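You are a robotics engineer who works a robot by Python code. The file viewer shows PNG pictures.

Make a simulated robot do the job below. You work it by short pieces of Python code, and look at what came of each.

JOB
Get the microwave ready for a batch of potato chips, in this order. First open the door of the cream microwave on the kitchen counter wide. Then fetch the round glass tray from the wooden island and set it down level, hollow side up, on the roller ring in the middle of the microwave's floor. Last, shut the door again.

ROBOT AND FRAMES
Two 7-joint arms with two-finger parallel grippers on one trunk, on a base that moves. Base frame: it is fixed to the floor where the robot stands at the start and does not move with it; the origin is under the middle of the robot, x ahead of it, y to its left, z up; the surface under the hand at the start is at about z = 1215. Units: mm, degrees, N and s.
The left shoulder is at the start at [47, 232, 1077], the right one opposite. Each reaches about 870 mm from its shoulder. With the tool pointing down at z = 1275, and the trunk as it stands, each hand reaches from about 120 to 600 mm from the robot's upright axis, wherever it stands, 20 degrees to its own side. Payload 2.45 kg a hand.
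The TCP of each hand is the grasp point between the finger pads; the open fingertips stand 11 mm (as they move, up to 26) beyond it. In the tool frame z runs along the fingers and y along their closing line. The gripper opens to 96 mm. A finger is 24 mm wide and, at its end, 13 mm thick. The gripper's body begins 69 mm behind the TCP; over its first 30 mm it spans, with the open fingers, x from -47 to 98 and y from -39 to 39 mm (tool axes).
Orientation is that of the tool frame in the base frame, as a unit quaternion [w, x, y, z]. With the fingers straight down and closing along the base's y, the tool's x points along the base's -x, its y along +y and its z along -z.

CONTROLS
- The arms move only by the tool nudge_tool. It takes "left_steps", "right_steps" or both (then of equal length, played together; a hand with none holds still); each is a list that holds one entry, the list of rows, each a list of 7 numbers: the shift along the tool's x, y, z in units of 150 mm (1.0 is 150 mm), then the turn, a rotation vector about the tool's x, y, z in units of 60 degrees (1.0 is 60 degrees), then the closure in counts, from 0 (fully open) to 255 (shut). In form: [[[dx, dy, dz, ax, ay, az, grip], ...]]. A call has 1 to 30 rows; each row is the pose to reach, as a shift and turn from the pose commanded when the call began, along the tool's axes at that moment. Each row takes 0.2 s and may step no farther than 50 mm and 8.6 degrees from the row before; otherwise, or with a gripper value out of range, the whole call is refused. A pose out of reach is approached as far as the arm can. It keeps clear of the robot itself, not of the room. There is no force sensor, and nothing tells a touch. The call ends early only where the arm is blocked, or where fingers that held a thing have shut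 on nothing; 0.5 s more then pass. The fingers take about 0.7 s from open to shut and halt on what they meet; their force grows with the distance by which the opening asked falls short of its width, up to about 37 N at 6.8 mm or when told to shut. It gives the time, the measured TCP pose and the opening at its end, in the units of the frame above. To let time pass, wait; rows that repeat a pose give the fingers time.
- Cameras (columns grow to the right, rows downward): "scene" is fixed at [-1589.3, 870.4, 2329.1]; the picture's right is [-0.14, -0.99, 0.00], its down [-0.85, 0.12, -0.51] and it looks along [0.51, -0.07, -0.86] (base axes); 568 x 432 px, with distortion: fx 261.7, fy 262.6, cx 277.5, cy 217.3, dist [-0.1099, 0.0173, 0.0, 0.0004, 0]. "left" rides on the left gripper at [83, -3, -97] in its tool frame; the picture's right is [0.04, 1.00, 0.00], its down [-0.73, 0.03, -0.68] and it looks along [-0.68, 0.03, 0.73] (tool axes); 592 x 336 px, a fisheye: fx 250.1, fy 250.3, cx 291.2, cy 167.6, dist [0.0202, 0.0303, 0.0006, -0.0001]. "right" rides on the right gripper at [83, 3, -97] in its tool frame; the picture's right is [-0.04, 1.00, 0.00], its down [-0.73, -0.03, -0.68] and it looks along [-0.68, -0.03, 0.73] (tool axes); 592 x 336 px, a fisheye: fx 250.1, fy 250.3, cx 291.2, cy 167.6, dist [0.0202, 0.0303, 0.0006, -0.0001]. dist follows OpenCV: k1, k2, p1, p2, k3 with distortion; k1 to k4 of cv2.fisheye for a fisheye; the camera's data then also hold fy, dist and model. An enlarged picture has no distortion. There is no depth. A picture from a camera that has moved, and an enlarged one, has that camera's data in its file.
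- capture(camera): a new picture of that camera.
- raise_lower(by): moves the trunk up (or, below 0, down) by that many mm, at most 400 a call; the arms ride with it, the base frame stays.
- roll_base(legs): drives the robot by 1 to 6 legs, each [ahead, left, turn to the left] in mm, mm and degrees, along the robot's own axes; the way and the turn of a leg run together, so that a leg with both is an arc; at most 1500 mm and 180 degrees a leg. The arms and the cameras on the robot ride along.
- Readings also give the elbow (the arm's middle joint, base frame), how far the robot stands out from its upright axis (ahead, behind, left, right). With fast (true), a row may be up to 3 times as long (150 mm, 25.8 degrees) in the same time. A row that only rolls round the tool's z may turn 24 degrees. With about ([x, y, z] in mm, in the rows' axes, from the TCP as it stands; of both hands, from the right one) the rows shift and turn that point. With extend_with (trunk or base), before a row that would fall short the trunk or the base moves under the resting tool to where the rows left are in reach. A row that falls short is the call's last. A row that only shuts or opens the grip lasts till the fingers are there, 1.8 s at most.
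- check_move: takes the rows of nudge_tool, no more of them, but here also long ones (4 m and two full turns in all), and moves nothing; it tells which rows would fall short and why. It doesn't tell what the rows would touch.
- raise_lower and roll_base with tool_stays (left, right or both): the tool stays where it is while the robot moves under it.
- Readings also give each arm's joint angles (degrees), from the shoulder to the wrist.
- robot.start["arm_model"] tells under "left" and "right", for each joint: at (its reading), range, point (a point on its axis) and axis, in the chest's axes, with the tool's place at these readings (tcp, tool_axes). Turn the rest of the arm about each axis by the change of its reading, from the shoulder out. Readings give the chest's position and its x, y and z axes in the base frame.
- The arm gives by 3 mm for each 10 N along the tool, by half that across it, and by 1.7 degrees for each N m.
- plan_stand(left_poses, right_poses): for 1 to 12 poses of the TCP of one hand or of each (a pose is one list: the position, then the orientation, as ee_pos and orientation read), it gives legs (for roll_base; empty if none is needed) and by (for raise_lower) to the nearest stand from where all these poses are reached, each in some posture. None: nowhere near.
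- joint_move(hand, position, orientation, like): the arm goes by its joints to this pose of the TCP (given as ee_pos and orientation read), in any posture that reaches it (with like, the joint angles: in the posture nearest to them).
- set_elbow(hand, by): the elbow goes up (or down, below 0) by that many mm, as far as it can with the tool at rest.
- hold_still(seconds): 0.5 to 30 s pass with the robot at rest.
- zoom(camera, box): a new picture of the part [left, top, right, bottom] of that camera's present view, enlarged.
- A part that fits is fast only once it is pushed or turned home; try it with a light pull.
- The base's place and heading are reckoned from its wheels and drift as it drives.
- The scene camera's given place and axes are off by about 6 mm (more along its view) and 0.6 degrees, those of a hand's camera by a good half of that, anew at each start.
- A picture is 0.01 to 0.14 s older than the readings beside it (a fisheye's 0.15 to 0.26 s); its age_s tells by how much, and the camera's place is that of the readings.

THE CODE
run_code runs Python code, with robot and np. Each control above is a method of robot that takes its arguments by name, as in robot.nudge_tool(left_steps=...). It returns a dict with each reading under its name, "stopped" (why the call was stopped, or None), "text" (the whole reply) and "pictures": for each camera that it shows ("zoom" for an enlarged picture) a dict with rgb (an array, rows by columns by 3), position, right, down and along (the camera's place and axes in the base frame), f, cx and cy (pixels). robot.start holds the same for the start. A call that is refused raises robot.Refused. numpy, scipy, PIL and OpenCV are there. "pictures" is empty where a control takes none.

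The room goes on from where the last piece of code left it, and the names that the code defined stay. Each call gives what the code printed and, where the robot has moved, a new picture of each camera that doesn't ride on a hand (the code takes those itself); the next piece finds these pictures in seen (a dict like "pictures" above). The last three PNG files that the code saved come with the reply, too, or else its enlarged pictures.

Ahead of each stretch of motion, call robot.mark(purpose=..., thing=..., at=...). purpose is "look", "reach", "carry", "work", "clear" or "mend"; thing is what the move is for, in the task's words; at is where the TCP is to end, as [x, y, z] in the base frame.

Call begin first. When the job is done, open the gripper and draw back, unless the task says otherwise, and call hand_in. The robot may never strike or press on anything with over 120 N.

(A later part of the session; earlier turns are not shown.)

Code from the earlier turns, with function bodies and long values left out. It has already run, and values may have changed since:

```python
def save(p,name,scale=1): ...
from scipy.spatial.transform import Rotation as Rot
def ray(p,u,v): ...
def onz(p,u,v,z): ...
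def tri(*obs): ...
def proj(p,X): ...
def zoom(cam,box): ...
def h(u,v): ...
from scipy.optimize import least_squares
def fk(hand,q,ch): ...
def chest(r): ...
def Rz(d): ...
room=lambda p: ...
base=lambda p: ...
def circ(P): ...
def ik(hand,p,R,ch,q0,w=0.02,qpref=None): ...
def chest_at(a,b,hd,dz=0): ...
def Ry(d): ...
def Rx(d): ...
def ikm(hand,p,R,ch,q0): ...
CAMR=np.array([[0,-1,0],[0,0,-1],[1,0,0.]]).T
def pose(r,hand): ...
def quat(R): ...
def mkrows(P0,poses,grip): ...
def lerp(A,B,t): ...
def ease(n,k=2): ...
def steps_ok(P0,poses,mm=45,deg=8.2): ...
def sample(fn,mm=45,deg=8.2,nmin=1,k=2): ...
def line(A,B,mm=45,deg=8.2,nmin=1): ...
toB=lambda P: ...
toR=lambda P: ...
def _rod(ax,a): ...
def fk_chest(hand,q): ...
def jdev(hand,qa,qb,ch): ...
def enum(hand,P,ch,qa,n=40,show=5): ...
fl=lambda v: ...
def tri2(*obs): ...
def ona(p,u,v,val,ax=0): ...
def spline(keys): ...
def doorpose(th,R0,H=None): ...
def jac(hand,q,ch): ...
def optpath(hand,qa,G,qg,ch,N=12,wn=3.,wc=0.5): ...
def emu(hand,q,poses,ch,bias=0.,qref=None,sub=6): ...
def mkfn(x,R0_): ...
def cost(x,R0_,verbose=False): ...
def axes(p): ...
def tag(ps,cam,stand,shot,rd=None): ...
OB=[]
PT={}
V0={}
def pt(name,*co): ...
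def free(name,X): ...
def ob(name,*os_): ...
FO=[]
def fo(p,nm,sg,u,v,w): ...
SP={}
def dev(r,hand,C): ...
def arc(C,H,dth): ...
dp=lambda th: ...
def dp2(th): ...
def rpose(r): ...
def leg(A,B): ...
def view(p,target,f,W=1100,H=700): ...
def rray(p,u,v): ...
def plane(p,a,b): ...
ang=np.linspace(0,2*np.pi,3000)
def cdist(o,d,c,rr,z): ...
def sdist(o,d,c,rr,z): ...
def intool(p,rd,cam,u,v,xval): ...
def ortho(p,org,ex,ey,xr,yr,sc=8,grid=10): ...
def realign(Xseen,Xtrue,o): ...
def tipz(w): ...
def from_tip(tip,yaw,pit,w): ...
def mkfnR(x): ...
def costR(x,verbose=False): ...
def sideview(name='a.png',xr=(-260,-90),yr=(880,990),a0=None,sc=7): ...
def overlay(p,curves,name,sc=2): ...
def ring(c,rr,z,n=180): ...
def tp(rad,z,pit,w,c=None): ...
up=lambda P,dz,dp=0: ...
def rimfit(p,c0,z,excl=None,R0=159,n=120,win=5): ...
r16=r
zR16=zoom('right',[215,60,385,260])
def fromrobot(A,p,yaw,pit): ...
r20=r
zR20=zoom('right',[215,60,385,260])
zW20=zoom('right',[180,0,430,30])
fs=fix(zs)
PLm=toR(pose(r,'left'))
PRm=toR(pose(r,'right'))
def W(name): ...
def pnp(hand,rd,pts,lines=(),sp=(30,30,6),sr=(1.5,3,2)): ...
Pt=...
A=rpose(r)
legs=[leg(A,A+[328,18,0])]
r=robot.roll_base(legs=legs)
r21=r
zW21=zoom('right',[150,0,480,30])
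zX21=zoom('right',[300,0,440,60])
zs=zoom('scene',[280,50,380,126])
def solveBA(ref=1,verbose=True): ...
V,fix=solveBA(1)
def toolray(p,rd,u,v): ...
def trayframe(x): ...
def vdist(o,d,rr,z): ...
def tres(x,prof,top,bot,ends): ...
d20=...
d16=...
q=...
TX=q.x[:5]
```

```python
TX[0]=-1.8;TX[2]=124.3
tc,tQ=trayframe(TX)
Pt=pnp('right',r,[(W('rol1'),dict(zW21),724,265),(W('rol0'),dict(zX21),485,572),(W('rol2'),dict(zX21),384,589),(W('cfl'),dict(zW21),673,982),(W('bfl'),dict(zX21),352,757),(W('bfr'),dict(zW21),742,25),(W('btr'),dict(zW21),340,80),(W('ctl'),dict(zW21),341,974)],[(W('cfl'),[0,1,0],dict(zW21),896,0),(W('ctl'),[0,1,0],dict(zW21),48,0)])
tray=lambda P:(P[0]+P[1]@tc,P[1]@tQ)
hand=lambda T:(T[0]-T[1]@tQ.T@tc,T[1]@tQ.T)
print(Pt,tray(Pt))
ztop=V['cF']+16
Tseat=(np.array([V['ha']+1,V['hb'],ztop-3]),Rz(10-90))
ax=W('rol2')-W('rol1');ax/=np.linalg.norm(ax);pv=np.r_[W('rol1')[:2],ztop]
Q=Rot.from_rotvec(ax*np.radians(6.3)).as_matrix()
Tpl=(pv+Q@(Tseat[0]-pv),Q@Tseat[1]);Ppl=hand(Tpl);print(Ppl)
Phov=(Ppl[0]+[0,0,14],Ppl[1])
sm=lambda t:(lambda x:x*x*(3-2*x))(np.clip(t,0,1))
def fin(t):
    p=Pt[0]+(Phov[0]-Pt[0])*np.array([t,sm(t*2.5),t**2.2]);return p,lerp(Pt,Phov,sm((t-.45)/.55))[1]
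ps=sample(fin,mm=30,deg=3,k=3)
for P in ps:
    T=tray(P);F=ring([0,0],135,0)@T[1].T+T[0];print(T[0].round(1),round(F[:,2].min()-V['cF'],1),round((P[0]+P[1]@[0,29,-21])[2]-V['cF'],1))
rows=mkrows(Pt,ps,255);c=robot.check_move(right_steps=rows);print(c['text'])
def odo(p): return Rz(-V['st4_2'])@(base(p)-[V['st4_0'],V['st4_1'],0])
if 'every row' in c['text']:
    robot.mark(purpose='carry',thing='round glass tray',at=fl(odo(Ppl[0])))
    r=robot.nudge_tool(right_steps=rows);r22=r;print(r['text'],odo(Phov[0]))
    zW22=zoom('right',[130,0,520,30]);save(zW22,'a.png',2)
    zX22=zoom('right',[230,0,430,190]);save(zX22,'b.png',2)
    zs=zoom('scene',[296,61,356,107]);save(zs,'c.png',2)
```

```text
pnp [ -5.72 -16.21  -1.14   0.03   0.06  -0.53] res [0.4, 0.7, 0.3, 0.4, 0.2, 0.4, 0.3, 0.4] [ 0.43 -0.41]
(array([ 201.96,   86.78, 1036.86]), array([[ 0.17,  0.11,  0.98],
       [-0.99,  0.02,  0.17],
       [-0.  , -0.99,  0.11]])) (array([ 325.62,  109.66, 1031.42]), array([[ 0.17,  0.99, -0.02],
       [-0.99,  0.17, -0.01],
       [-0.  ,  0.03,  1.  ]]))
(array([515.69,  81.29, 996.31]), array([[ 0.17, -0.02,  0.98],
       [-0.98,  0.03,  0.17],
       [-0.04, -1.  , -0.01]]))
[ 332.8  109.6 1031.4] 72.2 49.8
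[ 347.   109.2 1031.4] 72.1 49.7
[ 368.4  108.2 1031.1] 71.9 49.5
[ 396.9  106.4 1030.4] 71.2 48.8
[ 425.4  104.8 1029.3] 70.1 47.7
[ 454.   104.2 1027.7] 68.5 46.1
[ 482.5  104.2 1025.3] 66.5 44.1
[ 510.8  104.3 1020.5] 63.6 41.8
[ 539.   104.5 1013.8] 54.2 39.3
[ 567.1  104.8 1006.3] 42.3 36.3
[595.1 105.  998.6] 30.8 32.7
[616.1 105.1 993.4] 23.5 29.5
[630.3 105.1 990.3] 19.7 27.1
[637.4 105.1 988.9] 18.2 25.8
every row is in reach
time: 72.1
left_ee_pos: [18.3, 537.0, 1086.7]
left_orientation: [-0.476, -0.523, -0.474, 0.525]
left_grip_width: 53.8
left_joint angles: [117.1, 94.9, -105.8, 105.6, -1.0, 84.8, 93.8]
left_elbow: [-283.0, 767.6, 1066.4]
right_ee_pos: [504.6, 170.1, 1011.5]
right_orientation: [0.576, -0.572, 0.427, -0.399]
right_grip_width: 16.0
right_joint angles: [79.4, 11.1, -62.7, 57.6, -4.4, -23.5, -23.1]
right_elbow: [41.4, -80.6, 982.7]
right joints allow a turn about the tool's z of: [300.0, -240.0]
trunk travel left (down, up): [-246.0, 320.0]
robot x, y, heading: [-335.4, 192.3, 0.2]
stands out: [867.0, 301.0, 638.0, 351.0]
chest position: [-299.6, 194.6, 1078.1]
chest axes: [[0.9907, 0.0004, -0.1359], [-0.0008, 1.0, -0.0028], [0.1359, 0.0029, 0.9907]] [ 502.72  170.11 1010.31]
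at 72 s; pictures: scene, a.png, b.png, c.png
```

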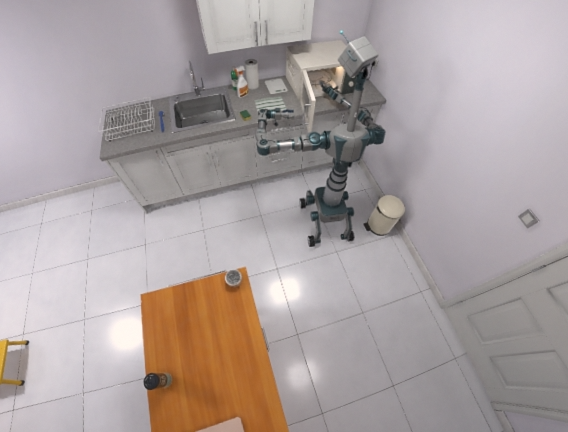

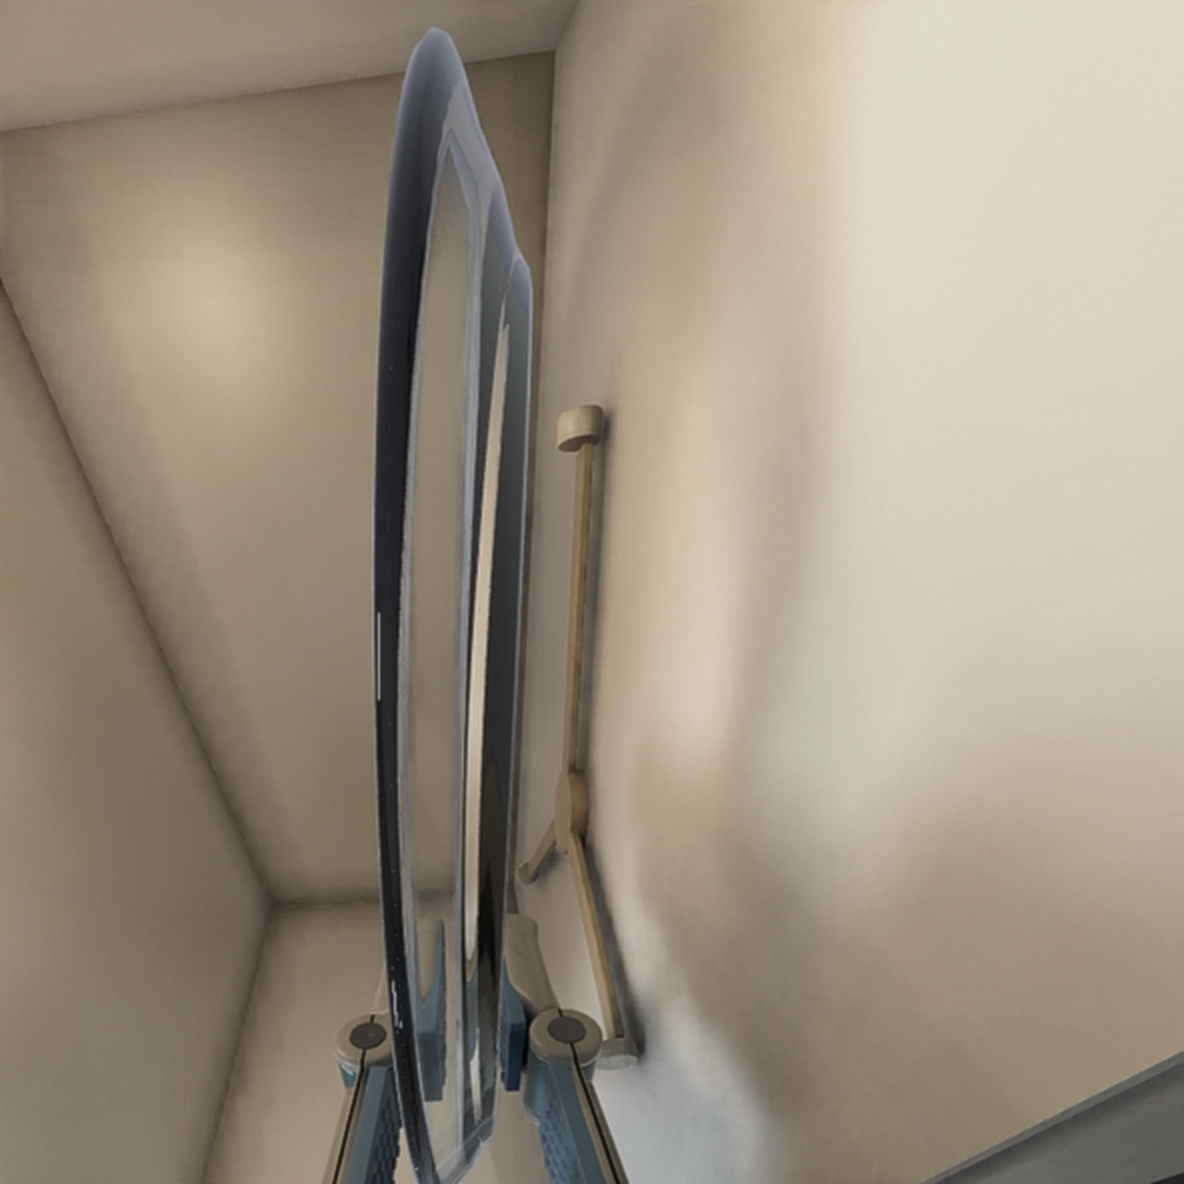

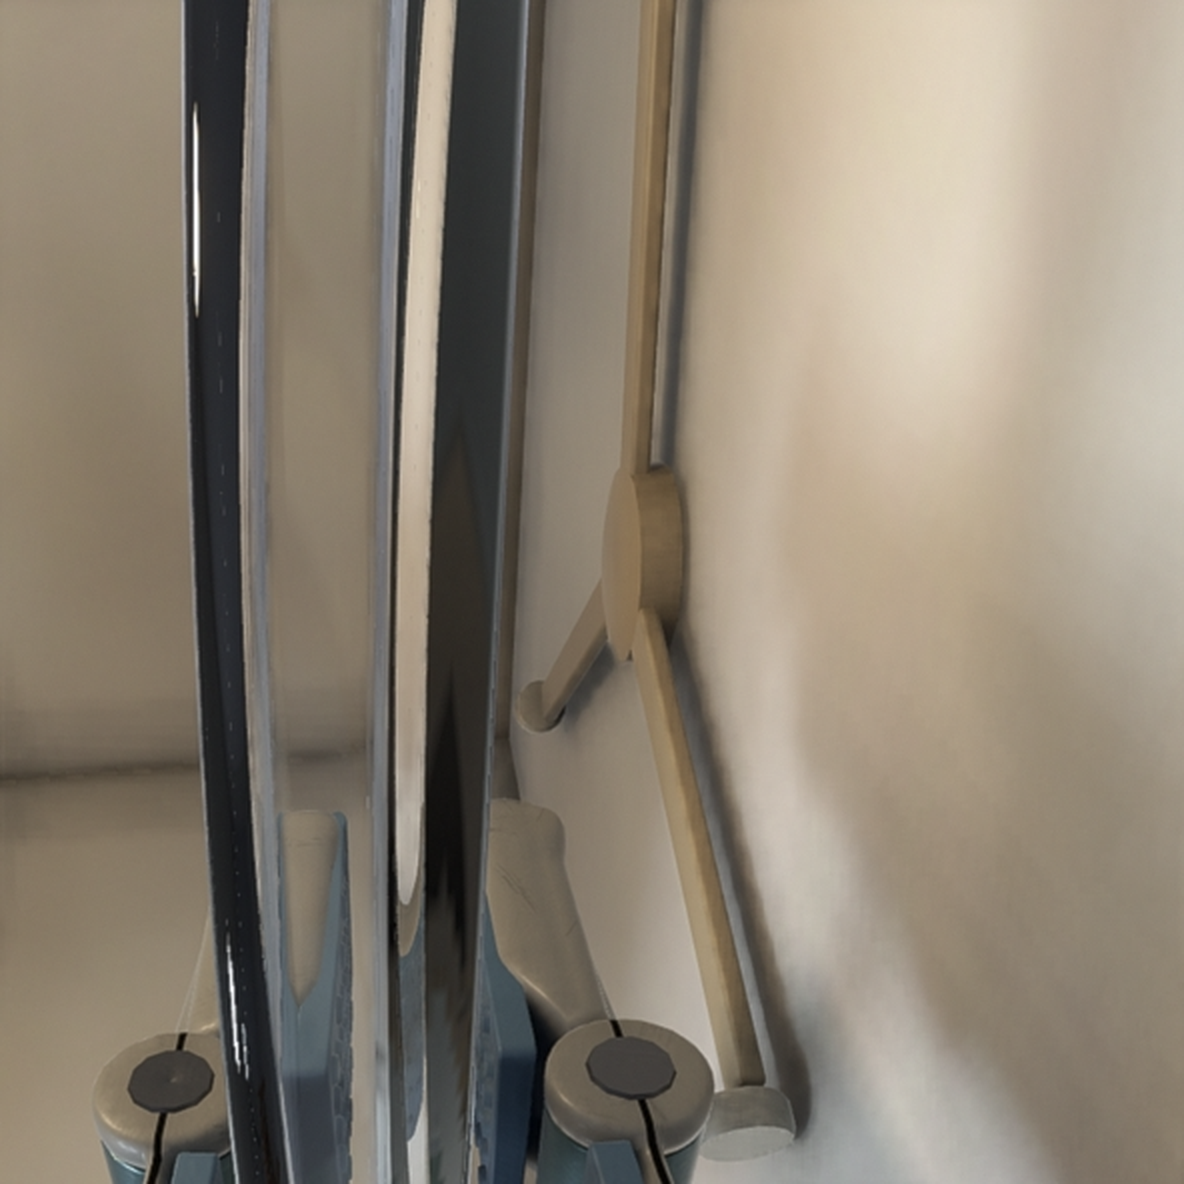

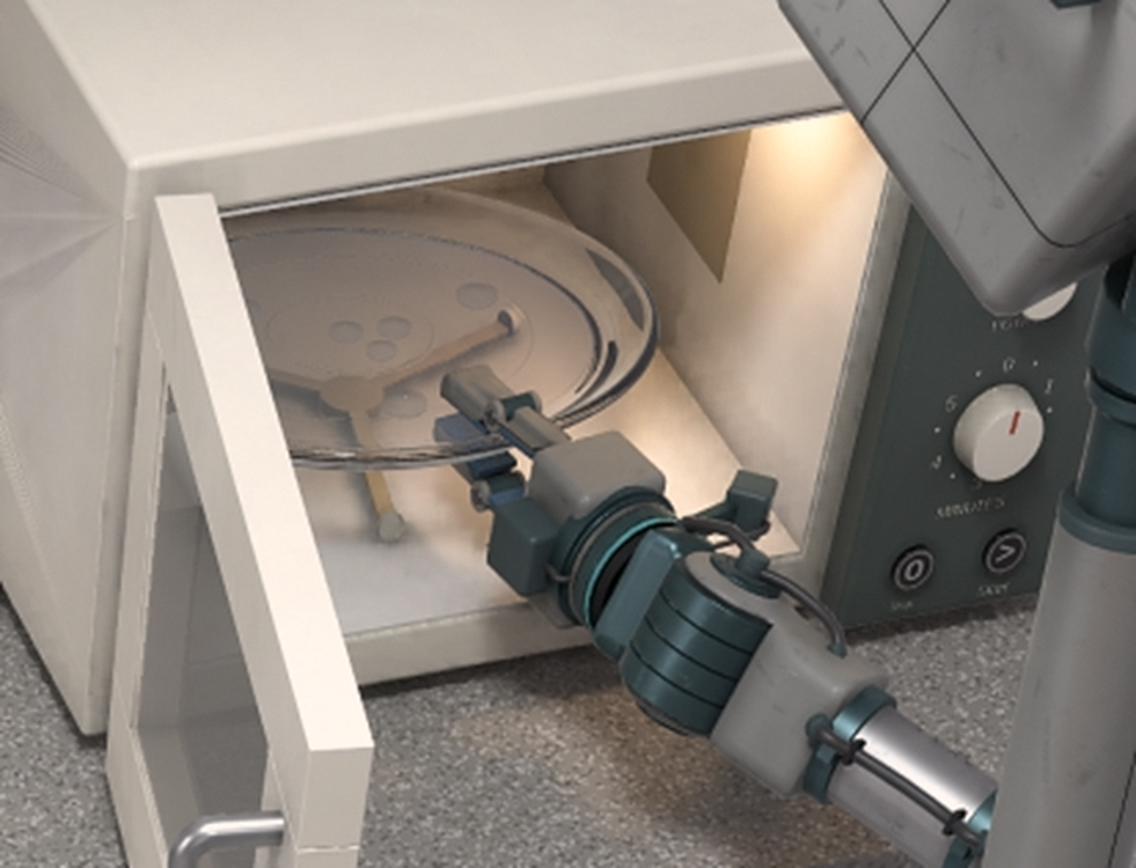

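```python
Pt=pnp('right',r,[(W('rol1'),dict(zW22),580,428),(W('rol0'),dict(zX22),746,1123),(W('rol2'),dict(zX22),540,706),(W('hub'),dict(zX22),622,565),(W('bfr'),dict(zW22),555,51),(W('btl'),dict(zW22),274,904),(W('bfl'),dict(zX22),509,738)],[(W('btl'),[0,1,0],dict(zW22),0,277),(W('bfr'),[0,0,1],dict(zW22),0,131),(W('cfl'),[0,1,0],dict(zW22),1183,1052)])
d22=(d20[0]+[toolray(zW22,r22,*p) for p in[(383,260),(373,560)]],d20[1]+[toolray(zW22,r22,*p) for p in[(531,340),(526,520)]],d20[2]+[(toolray(zW22,r22,434,28),'rim'),(toolray(zW22,r22,521,258),'foot')])
q=least_squares(lambda x:np.r_[tres(x[:5],x[5:],*d22),(x[0])*.1,(x[2]-125)*.1],[0,17,125,5.6,0,18,135]);print(q.x,q.fun)
print('hand',Pt[0],'wanted',Phov[0],np.degrees(Rot.from_matrix(Pt[1]@Phov[1].T).as_rotvec()))
print('tray (old)',tray(Pt)[0],'wanted',tray(Phov)[0])
c_,Q_=trayframe(q.x);print('tray (new)',Pt[0]+Pt[1]@c_)
tag([zs],'scene',0,None);T=(Pt[0]+Pt[1]@c_,Pt[1]@Q_)
overlay(fix(zs),[(ring([0,0],158.8,18)@T[1].T+T[0],(0,255,0)),([W('hub'),W('rol0'),W('rol1'),W('cfr')],(255,0,0))],'c.png')
```

```text
pnp [ -6.94 -19.21  -0.8   -0.05   0.28  -0.31] res [0.6, 0.9, 0.3, 0.1, 0.7, 1.6, 0.9] [ 0.18 -0.28  0.06]
[ -3.16  19.23 123.62   4.86   0.05  18.51 135.35] [-0.67 -0.08  0.06  0.24 -0.34  0.09  0.21  0.74 -0.31 -0.16 -0.18 -0.04 -0.05  0.17  0.15  0.31 -0.36  0.01  0.29  0.25 -0.41  0.15  0.29 -0.52  0.12  0.1
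 -0.32 -0.14]
hand [ 516.07   80.89 1010.7 ] wanted [ 515.69   81.29 1010.31] [-0.19  0.52  0.52]
tray (old) [637.36 105.79 988.09] wanted [637.41 105.14 988.89]
tray (new) [636.47 106.98 988.69]
at 72 s; pictures: c.png
```

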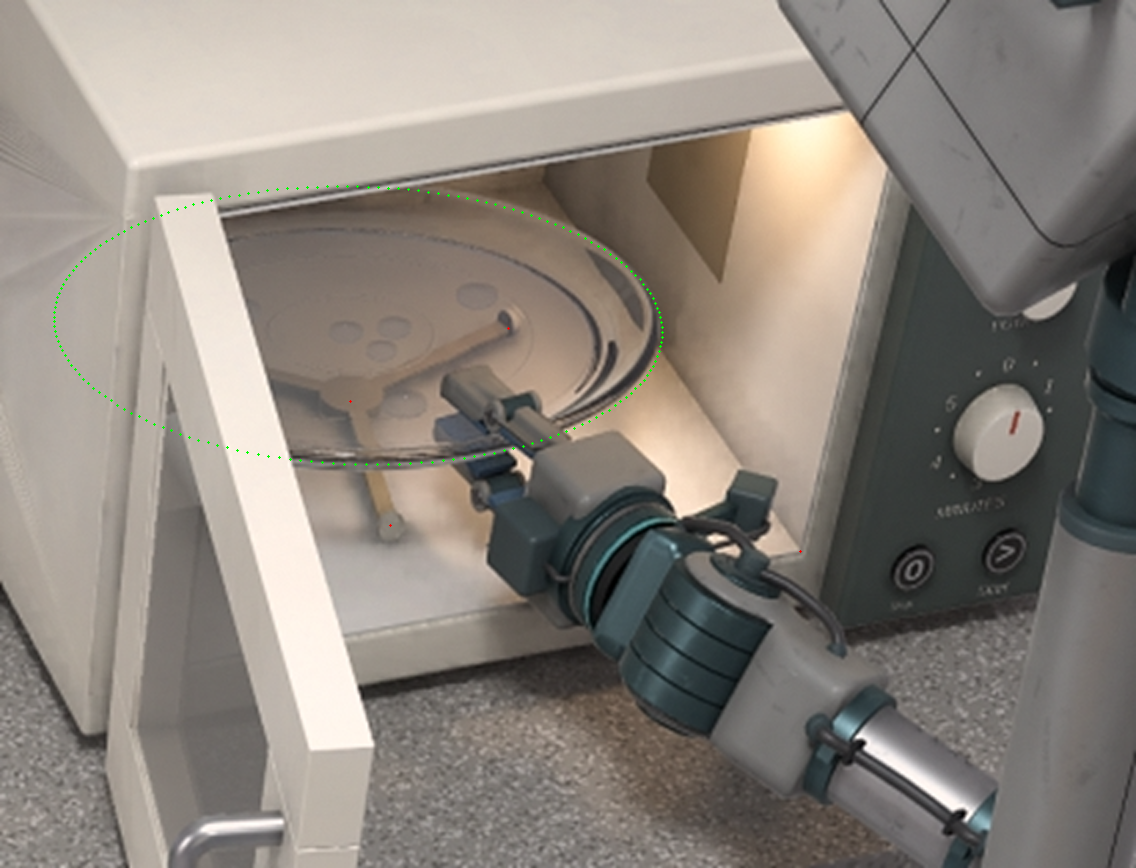

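```python
tc,tQ=trayframe(q.x)
Pp=(Pt[0]+[0.7,-2.3,-14.3],Pt[1])
Cf=Pp[0]+Pp[1]@[0,8,26-35.5];print('foot corner',Cf,Cf[2]-V['cF'])
yw,pt0,rl0=Rot.from_matrix(Pp[1]@CAMR.T).as_euler('ZYX',degrees=True);print(yw,pt0,rl0)
def ramp(th,w,zc,back=0,rl=0):
    R=Rz(yw)@Ry(th)@Rx(rl)@CAMR;c=np.array([Cf[0],Cf[1],V['cF']+zc])-Rz(yw)@[back,0,0]
    return c-R@[0,w/2,tipz(w)-35.5],R
z0=Cf[2]-V['cF']
cnt=lambda w:float(np.interp(w,[14.2,26,29.2,37.4,53.3,95.8],[217,186,178,154,110,0]))
ps=[lerp(Pt,Pp,t) for t in (.3,.68,.92,1)];g=[255]*4
for th,w,k in ((2,19.5,.05),(6,24,.2),(12,28,.42),(18,31,.64),(24,34,.85),(28,34,.96),(30,34,1)):
    ps.append(ramp(th,w,z0+(29.7-z0)*k,0,rl0*(1-k)));g.append(cnt(w))
rows=mkrows(Pt,ps,g);c=robot.check_move(right_steps=rows);print(c['text'])
if 'every row' in c['text']:
    robot.mark(purpose='carry',thing='round glass tray',at=fl(odo(Pp[0])))
    r=robot.nudge_tool(right_steps=rows);r23=r;CT=ps[-1];print(r['text'],odo(CT[0]))
    zW23=zoom('right',[100,0,490,60]);save(zW23,'a.png',2)
    zX23=zoom('right',[230,40,430,220]);save(zX23,'b.png',2)
    zs=zoom('scene',[296,61,356,107]);tag([zs],'scene',0,None);T=tray(Pp)
    overlay(fix(zs),[(ring([0,0],158.8,18)@T[1].T+T[0],(0,255,0))],'c.png')
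```

```text
foot corner [507.19  77.11 988.64] 32.80701581406902
10.44164821716483 1.3503367510662945 2.031827018491345
every row is in reach
time: 74.7
left_ee_pos: [17.6, 536.9, 1086.8]
left_orientation: [-0.476, -0.523, -0.474, 0.525]
left_grip_width: 53.8
left_joint angles: [117.1, 94.8, -105.8, 105.5, -1.0, 84.8, 93.8]
left_elbow: [-284.1, 769.8, 1067.4]
right_ee_pos: [510.8, 169.8, 1000.8]
right_orientation: [-0.408, 0.699, -0.506, 0.296]
right_grip_width: 34.9
right_joint angles: [97.4, 5.6, -82.1, 40.7, 59.9, -37.7, -62.4]
right_elbow: [58.5, -43.3, 1082.7]
right joints allow a turn about the tool's z of: [280.0, -110.0]
trunk travel left (down, up): [-246.0, 320.0]
robot x, y, heading: [-335.4, 192.3, 0.2]
stands out: [884.0, 301.0, 638.0, 306.0]
chest position: [-301.4, 194.9, 1078.1]
chest axes: [[0.9909, 0.0003, -0.1345], [-0.0007, 1.0, -0.0029], [0.1345, 0.003, 0.9909]] [511.07 170.24 995.31]
at 75 s; pictures: scene, a.png, b.png, c.png
```

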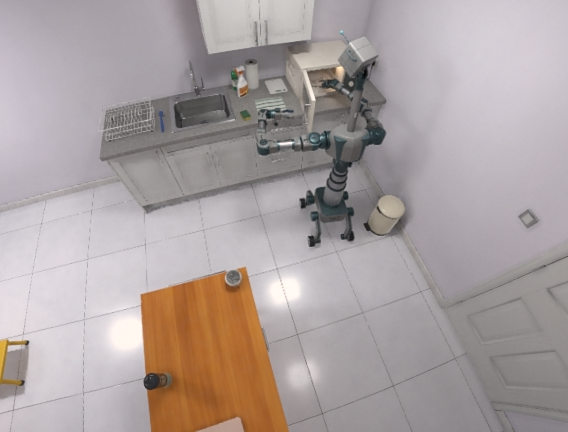

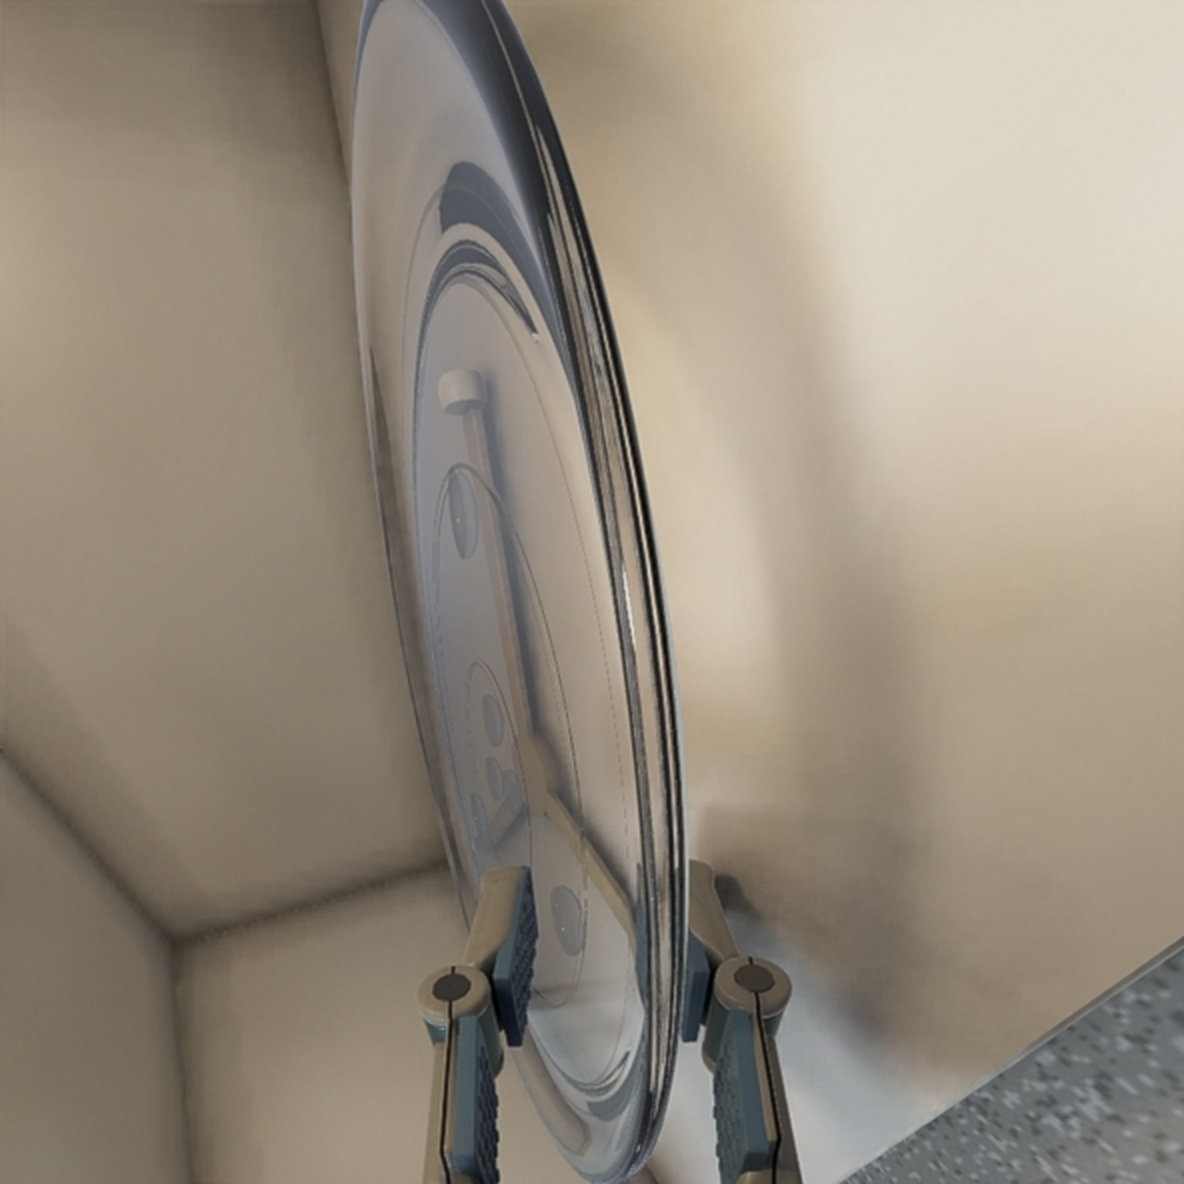

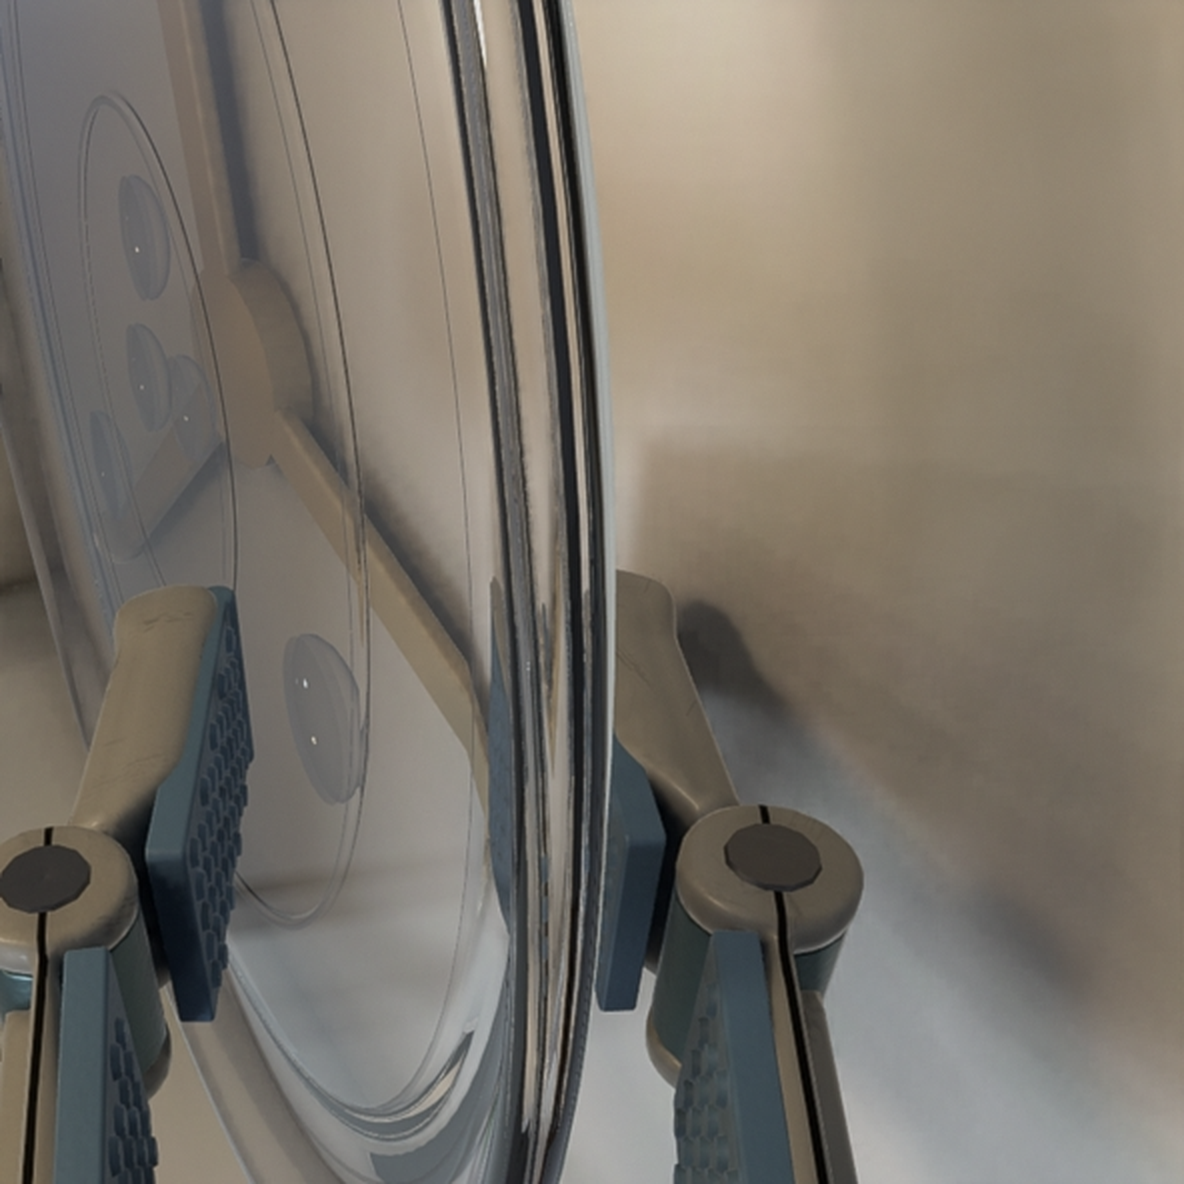

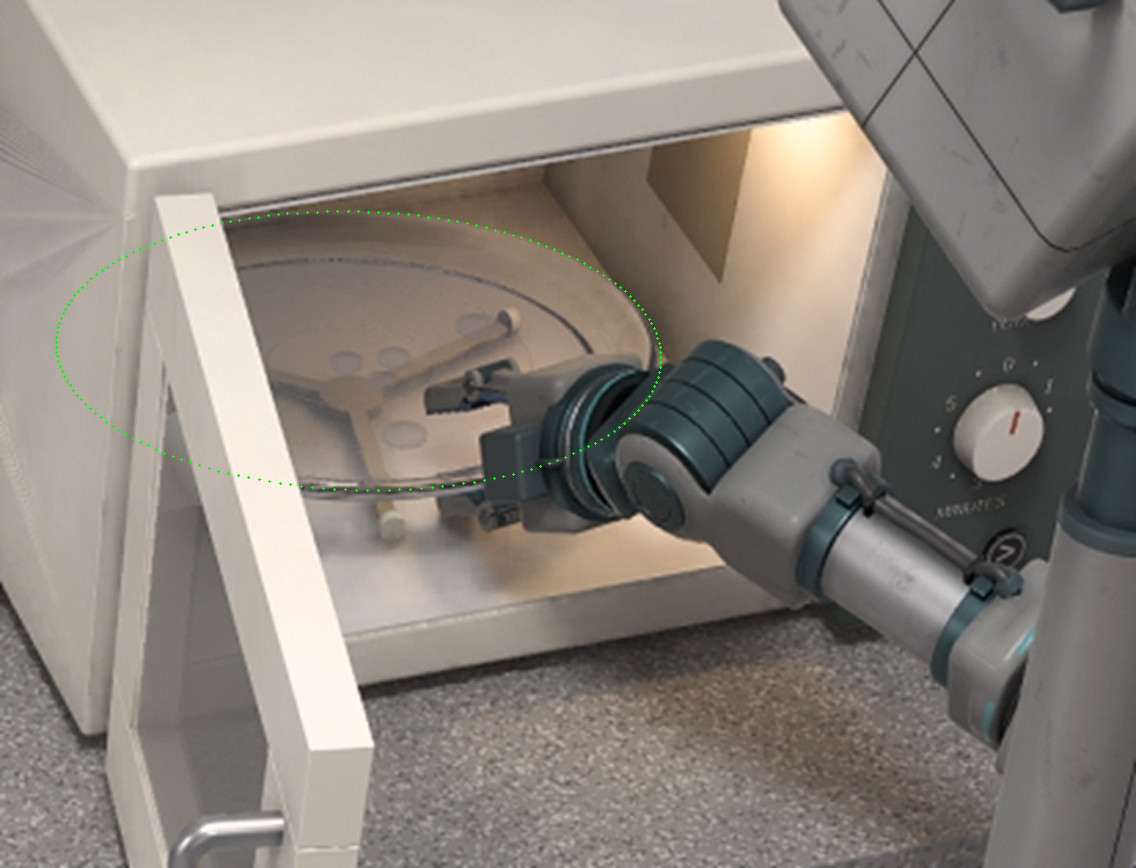

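```python
Pt=pnp('right',r,[(W('rol1'),dict(zW23),461,391),(W('hub'),dict(zX23),233,366),(W('btl'),dict(zW23),174,944)],[(W('btl'),[0,1,0],dict(zW23),0,748),(W('btl'),[0,0,1],dict(zW23),440,864),(W('btl'),[1,0,0],dict(zW23),190,1183),(W('bfl'),[0,1,0],dict(zW23),317,0),(W('bfl'),[0,1,0],dict(zW23),347,190),(W('cfl'),[0,1,0],dict(zW23),1183,934)])
print(Pt[0],CT[0],np.degrees(Rot.from_matrix(Pt[1]@CT[1].T).as_rotvec()),'pad corner',Pt[0]+Pt[1]@[0,17.5,25.6]-[0,0,V['cF']])
def trayfit(Pt,rd,pts,x0,free=True):
    R_=[(Pt[0]+Pt[1]@o,Pt[1]@d) for o,d in [toolray(p,rd,u,v) for p,u,v in pts]]
    def f(x):
        Q=Rot.from_rotvec(np.radians([x[3],x[4],0])).as_matrix()
        return [sdist(Q.T@(o-x[:3]),Q.T@d,np.zeros(2),156.5,18.3)-2.3 for o,d in R_]+list((x[3:]-x0[3:])*(.05 if free else 50))
    q=least_squares(f,x0);print('tray',q.x,q.fun);return q.x
x=trayfit(Pt,r,[(zW23,365,0),(zW23,350,200),(zW23,380,500),(zW23,433,800),(zW23,520,1080),(zW23,590,1178),(zW23,505,0),(zW23,580,200),(zW23,628,400),(zW23,665,1120),(zW23,640,1170)],np.array([637,105,974,1,6.]))
```

```text
pnp [ -8.51 -18.6   -3.96   0.62  -1.77  -0.42] res [1.6, 0.9, 1.3] [ 0.97  0.47  0.2  -1.22 -0.35  0.17]
[520.6   80.37 996.84] [523.96  80.21 995.31] [ 0.67 -2.35 -0.49] pad corner [534.95  83.    13.65]
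tray [636.61 105.79 970.42   1.51   6.11] [ 0.11  0.65 -0.96  0.18  0.65 -0.67 -0.02 -0.17 -0.21  0.46  0.2   0.03  0.01]
at 75 s; pictures: none, as the robot has not moved
```

```python
ps=[ramp(30,34,29.5,b_) for b_ in (2,7,13,19,25,30,35,41,50,60,68)]
rows=mkrows(CT,ps,cnt(34))
robot.mark(purpose='clear',thing='round glass tray',at=fl(odo(ps[-1][0])))
r=robot.nudge_tool(right_steps=rows);r24=r;CT=ps[-1];print(r['text'],odo(CT[0]))
zW24=zoom('right',[100,0,490,20]);save(zW24,'a.png',2)
zX24=zoom('right',[200,0,400,170]);save(zX24,'b.png',2)
zs=zoom('scene',[296,61,356,107]);tag([zs],'scene',0,None)
overlay(fix(zs),[(ring([V['ha'],V['hb']],158.8,V['cF']+12+18.3),(0,255,0))],'c.png')
```

```text
time: 77.3
left_ee_pos: [17.0, 536.1, 1086.8]
left_orientation: [-0.476, -0.523, -0.475, 0.524]
left_grip_width: 53.8
left_joint angles: [117.1, 94.8, -105.8, 105.4, -0.9, 84.8, 93.8]
left_elbow: [-281.5, 767.2, 1065.9]
right_ee_pos: [445.7, 149.7, 1000.6]
right_orientation: [-0.409, 0.699, -0.507, 0.295]
right_grip_width: 34.4
right_joint angles: [97.4, 20.7, -84.7, 71.3, 47.7, -46.0, -42.2]
right_elbow: [47.0, -133.9, 1078.7]
right joints allow a turn about the tool's z of: [280.0, -170.0]
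trunk travel left (down, up): [-246.0, 320.0]
robot x, y, heading: [-335.4, 192.3, 0.2]
stands out: [818.0, 301.0, 638.0, 395.0]
chest position: [-302.2, 194.3, 1078.0]
chest axes: [[0.991, 0.0005, -0.1341], [-0.0008, 1.0, -0.0024], [0.1341, 0.0025, 0.991]] [446.66 148.42 995.11]
at 77 s; pictures: scene, a.png, b.png, c.png
```

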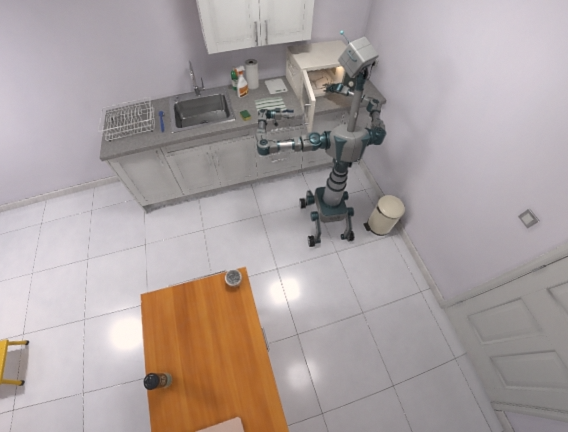

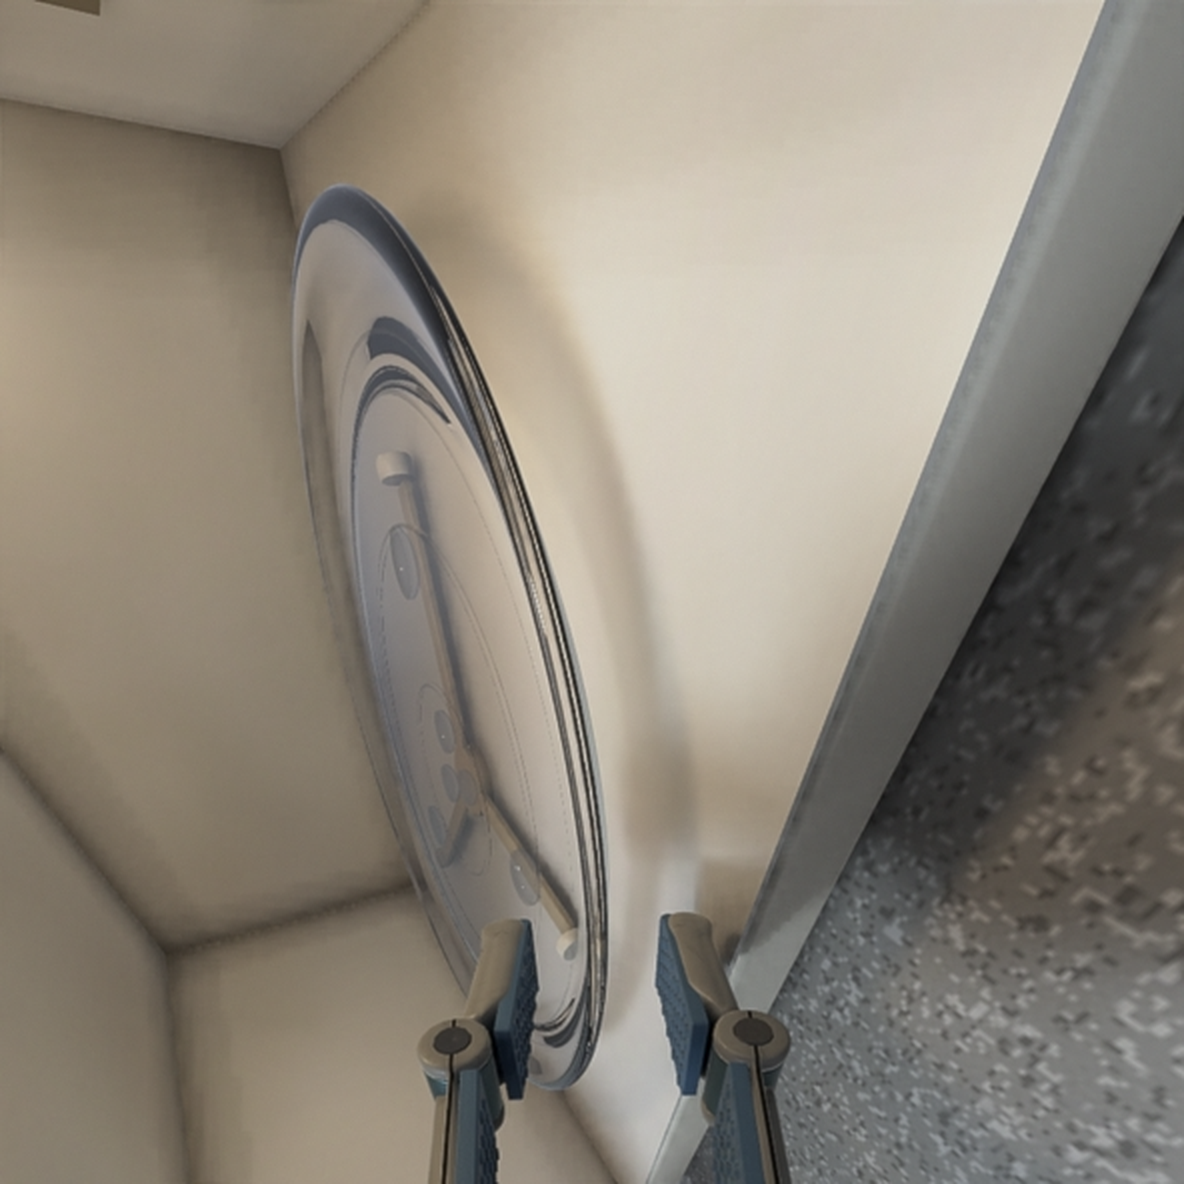

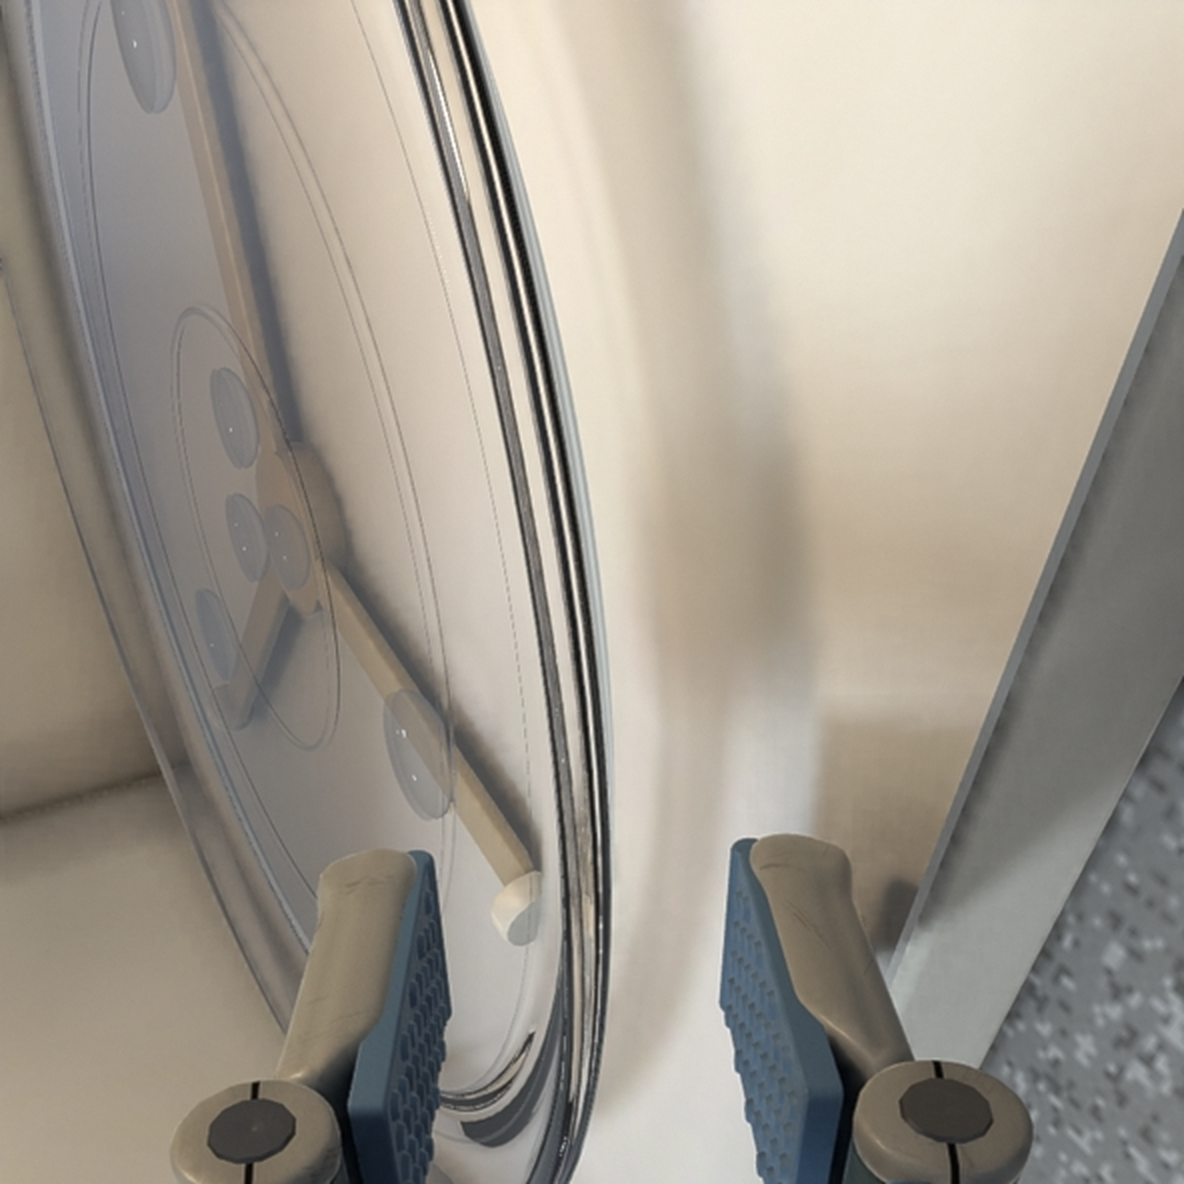

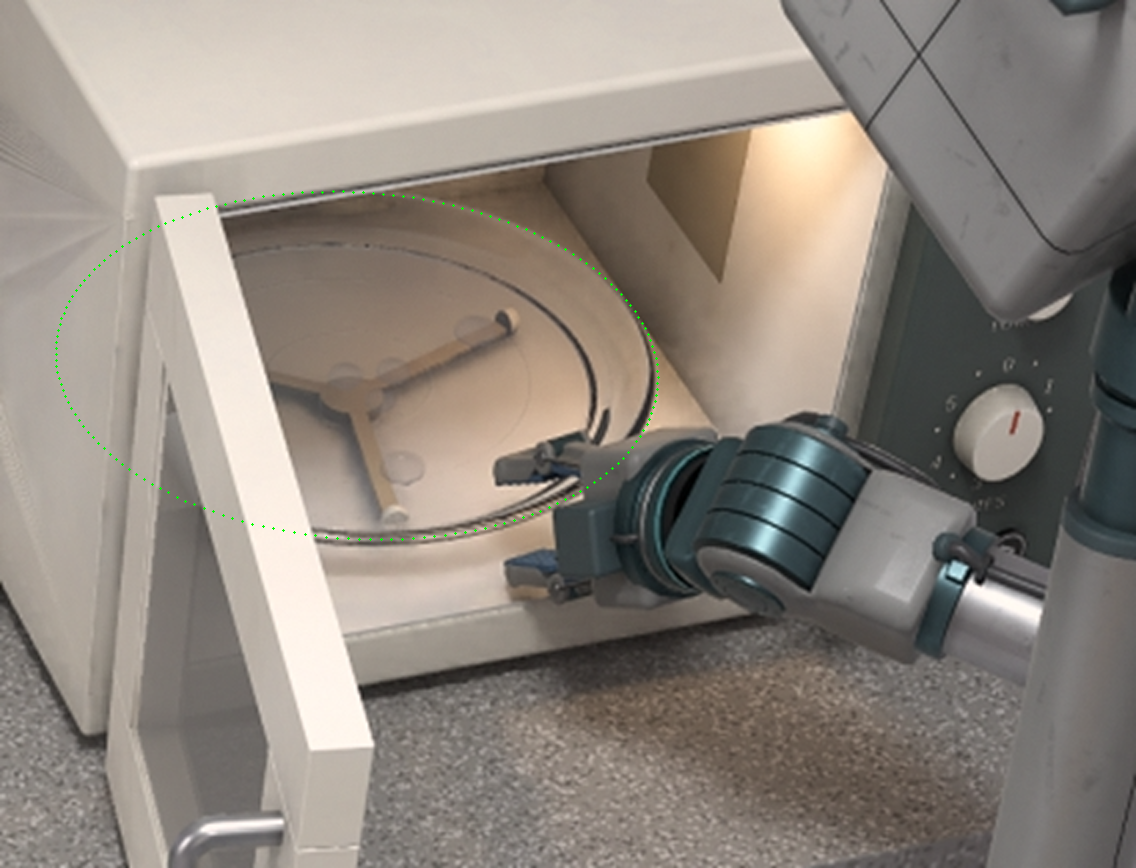

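```python
Pt=pnp('right',r,[(W('bfr'),dict(zW24),280,149),(W('btl'),dict(zW24),167,950)],[(W('btl'),[0,1,0],dict(zW24),0,748),(W('btl'),[0,0,1],dict(zW24),408,885),(W('btl'),[1,0,0],dict(zW24),190,1183),(W('bfr'),[0,0,1],dict(zW24),0,98),(W('bfr'),[1,0,0],dict(zW24),432,0),(W('bfl'),[1,0,0],dict(zW24),617,1183),(W('cfl'),[0,1,0],dict(zW24),1105,0),(W('cfl'),[0,1,0],dict(zW24),645,1183),(W('cfl'),[0,1,0],dict(zX24),1183,205)])
x=trayfit(Pt,r,[(zW24,343,184),(zW24,292,320),(zW24,312,520),(zW24,397,835),(zW24,450,965),(zW24,557,1090),(zW24,594,1050),(zW24,412,240),(zW24,462,328),(zX24,207,900),(zX24,607,1000)],np.array([637,105,968,0,0.]))
print('hub',W('hub'),'floor',V['cF'])
L24=robot.capture(camera='left')['pictures']['left'];save(L24,'l.png',2)
zL24=zoom('left',[210,20,390,190]);save(zL24,'a.png',2)
```

```text
pnp [ -7.51 -18.28   0.64   0.    -0.14  -0.12] res [0.8, 2.7] [ 1.1   0.46 -0.78 -0.84 -0.06  0.14 -0.04 -0.83 -0.13]
tray [635.08 105.77 966.82   0.17  -0.15] [-0.04  0.12  0.2  -1.59 -1.14 -0.11  0.05 -0.16 -0.09  2.59  0.37  0.01 -0.01]
hub [636.4  105.15 963.51] floor 955.8288660574703
at 77 s; pictures: l.png, a.png
```

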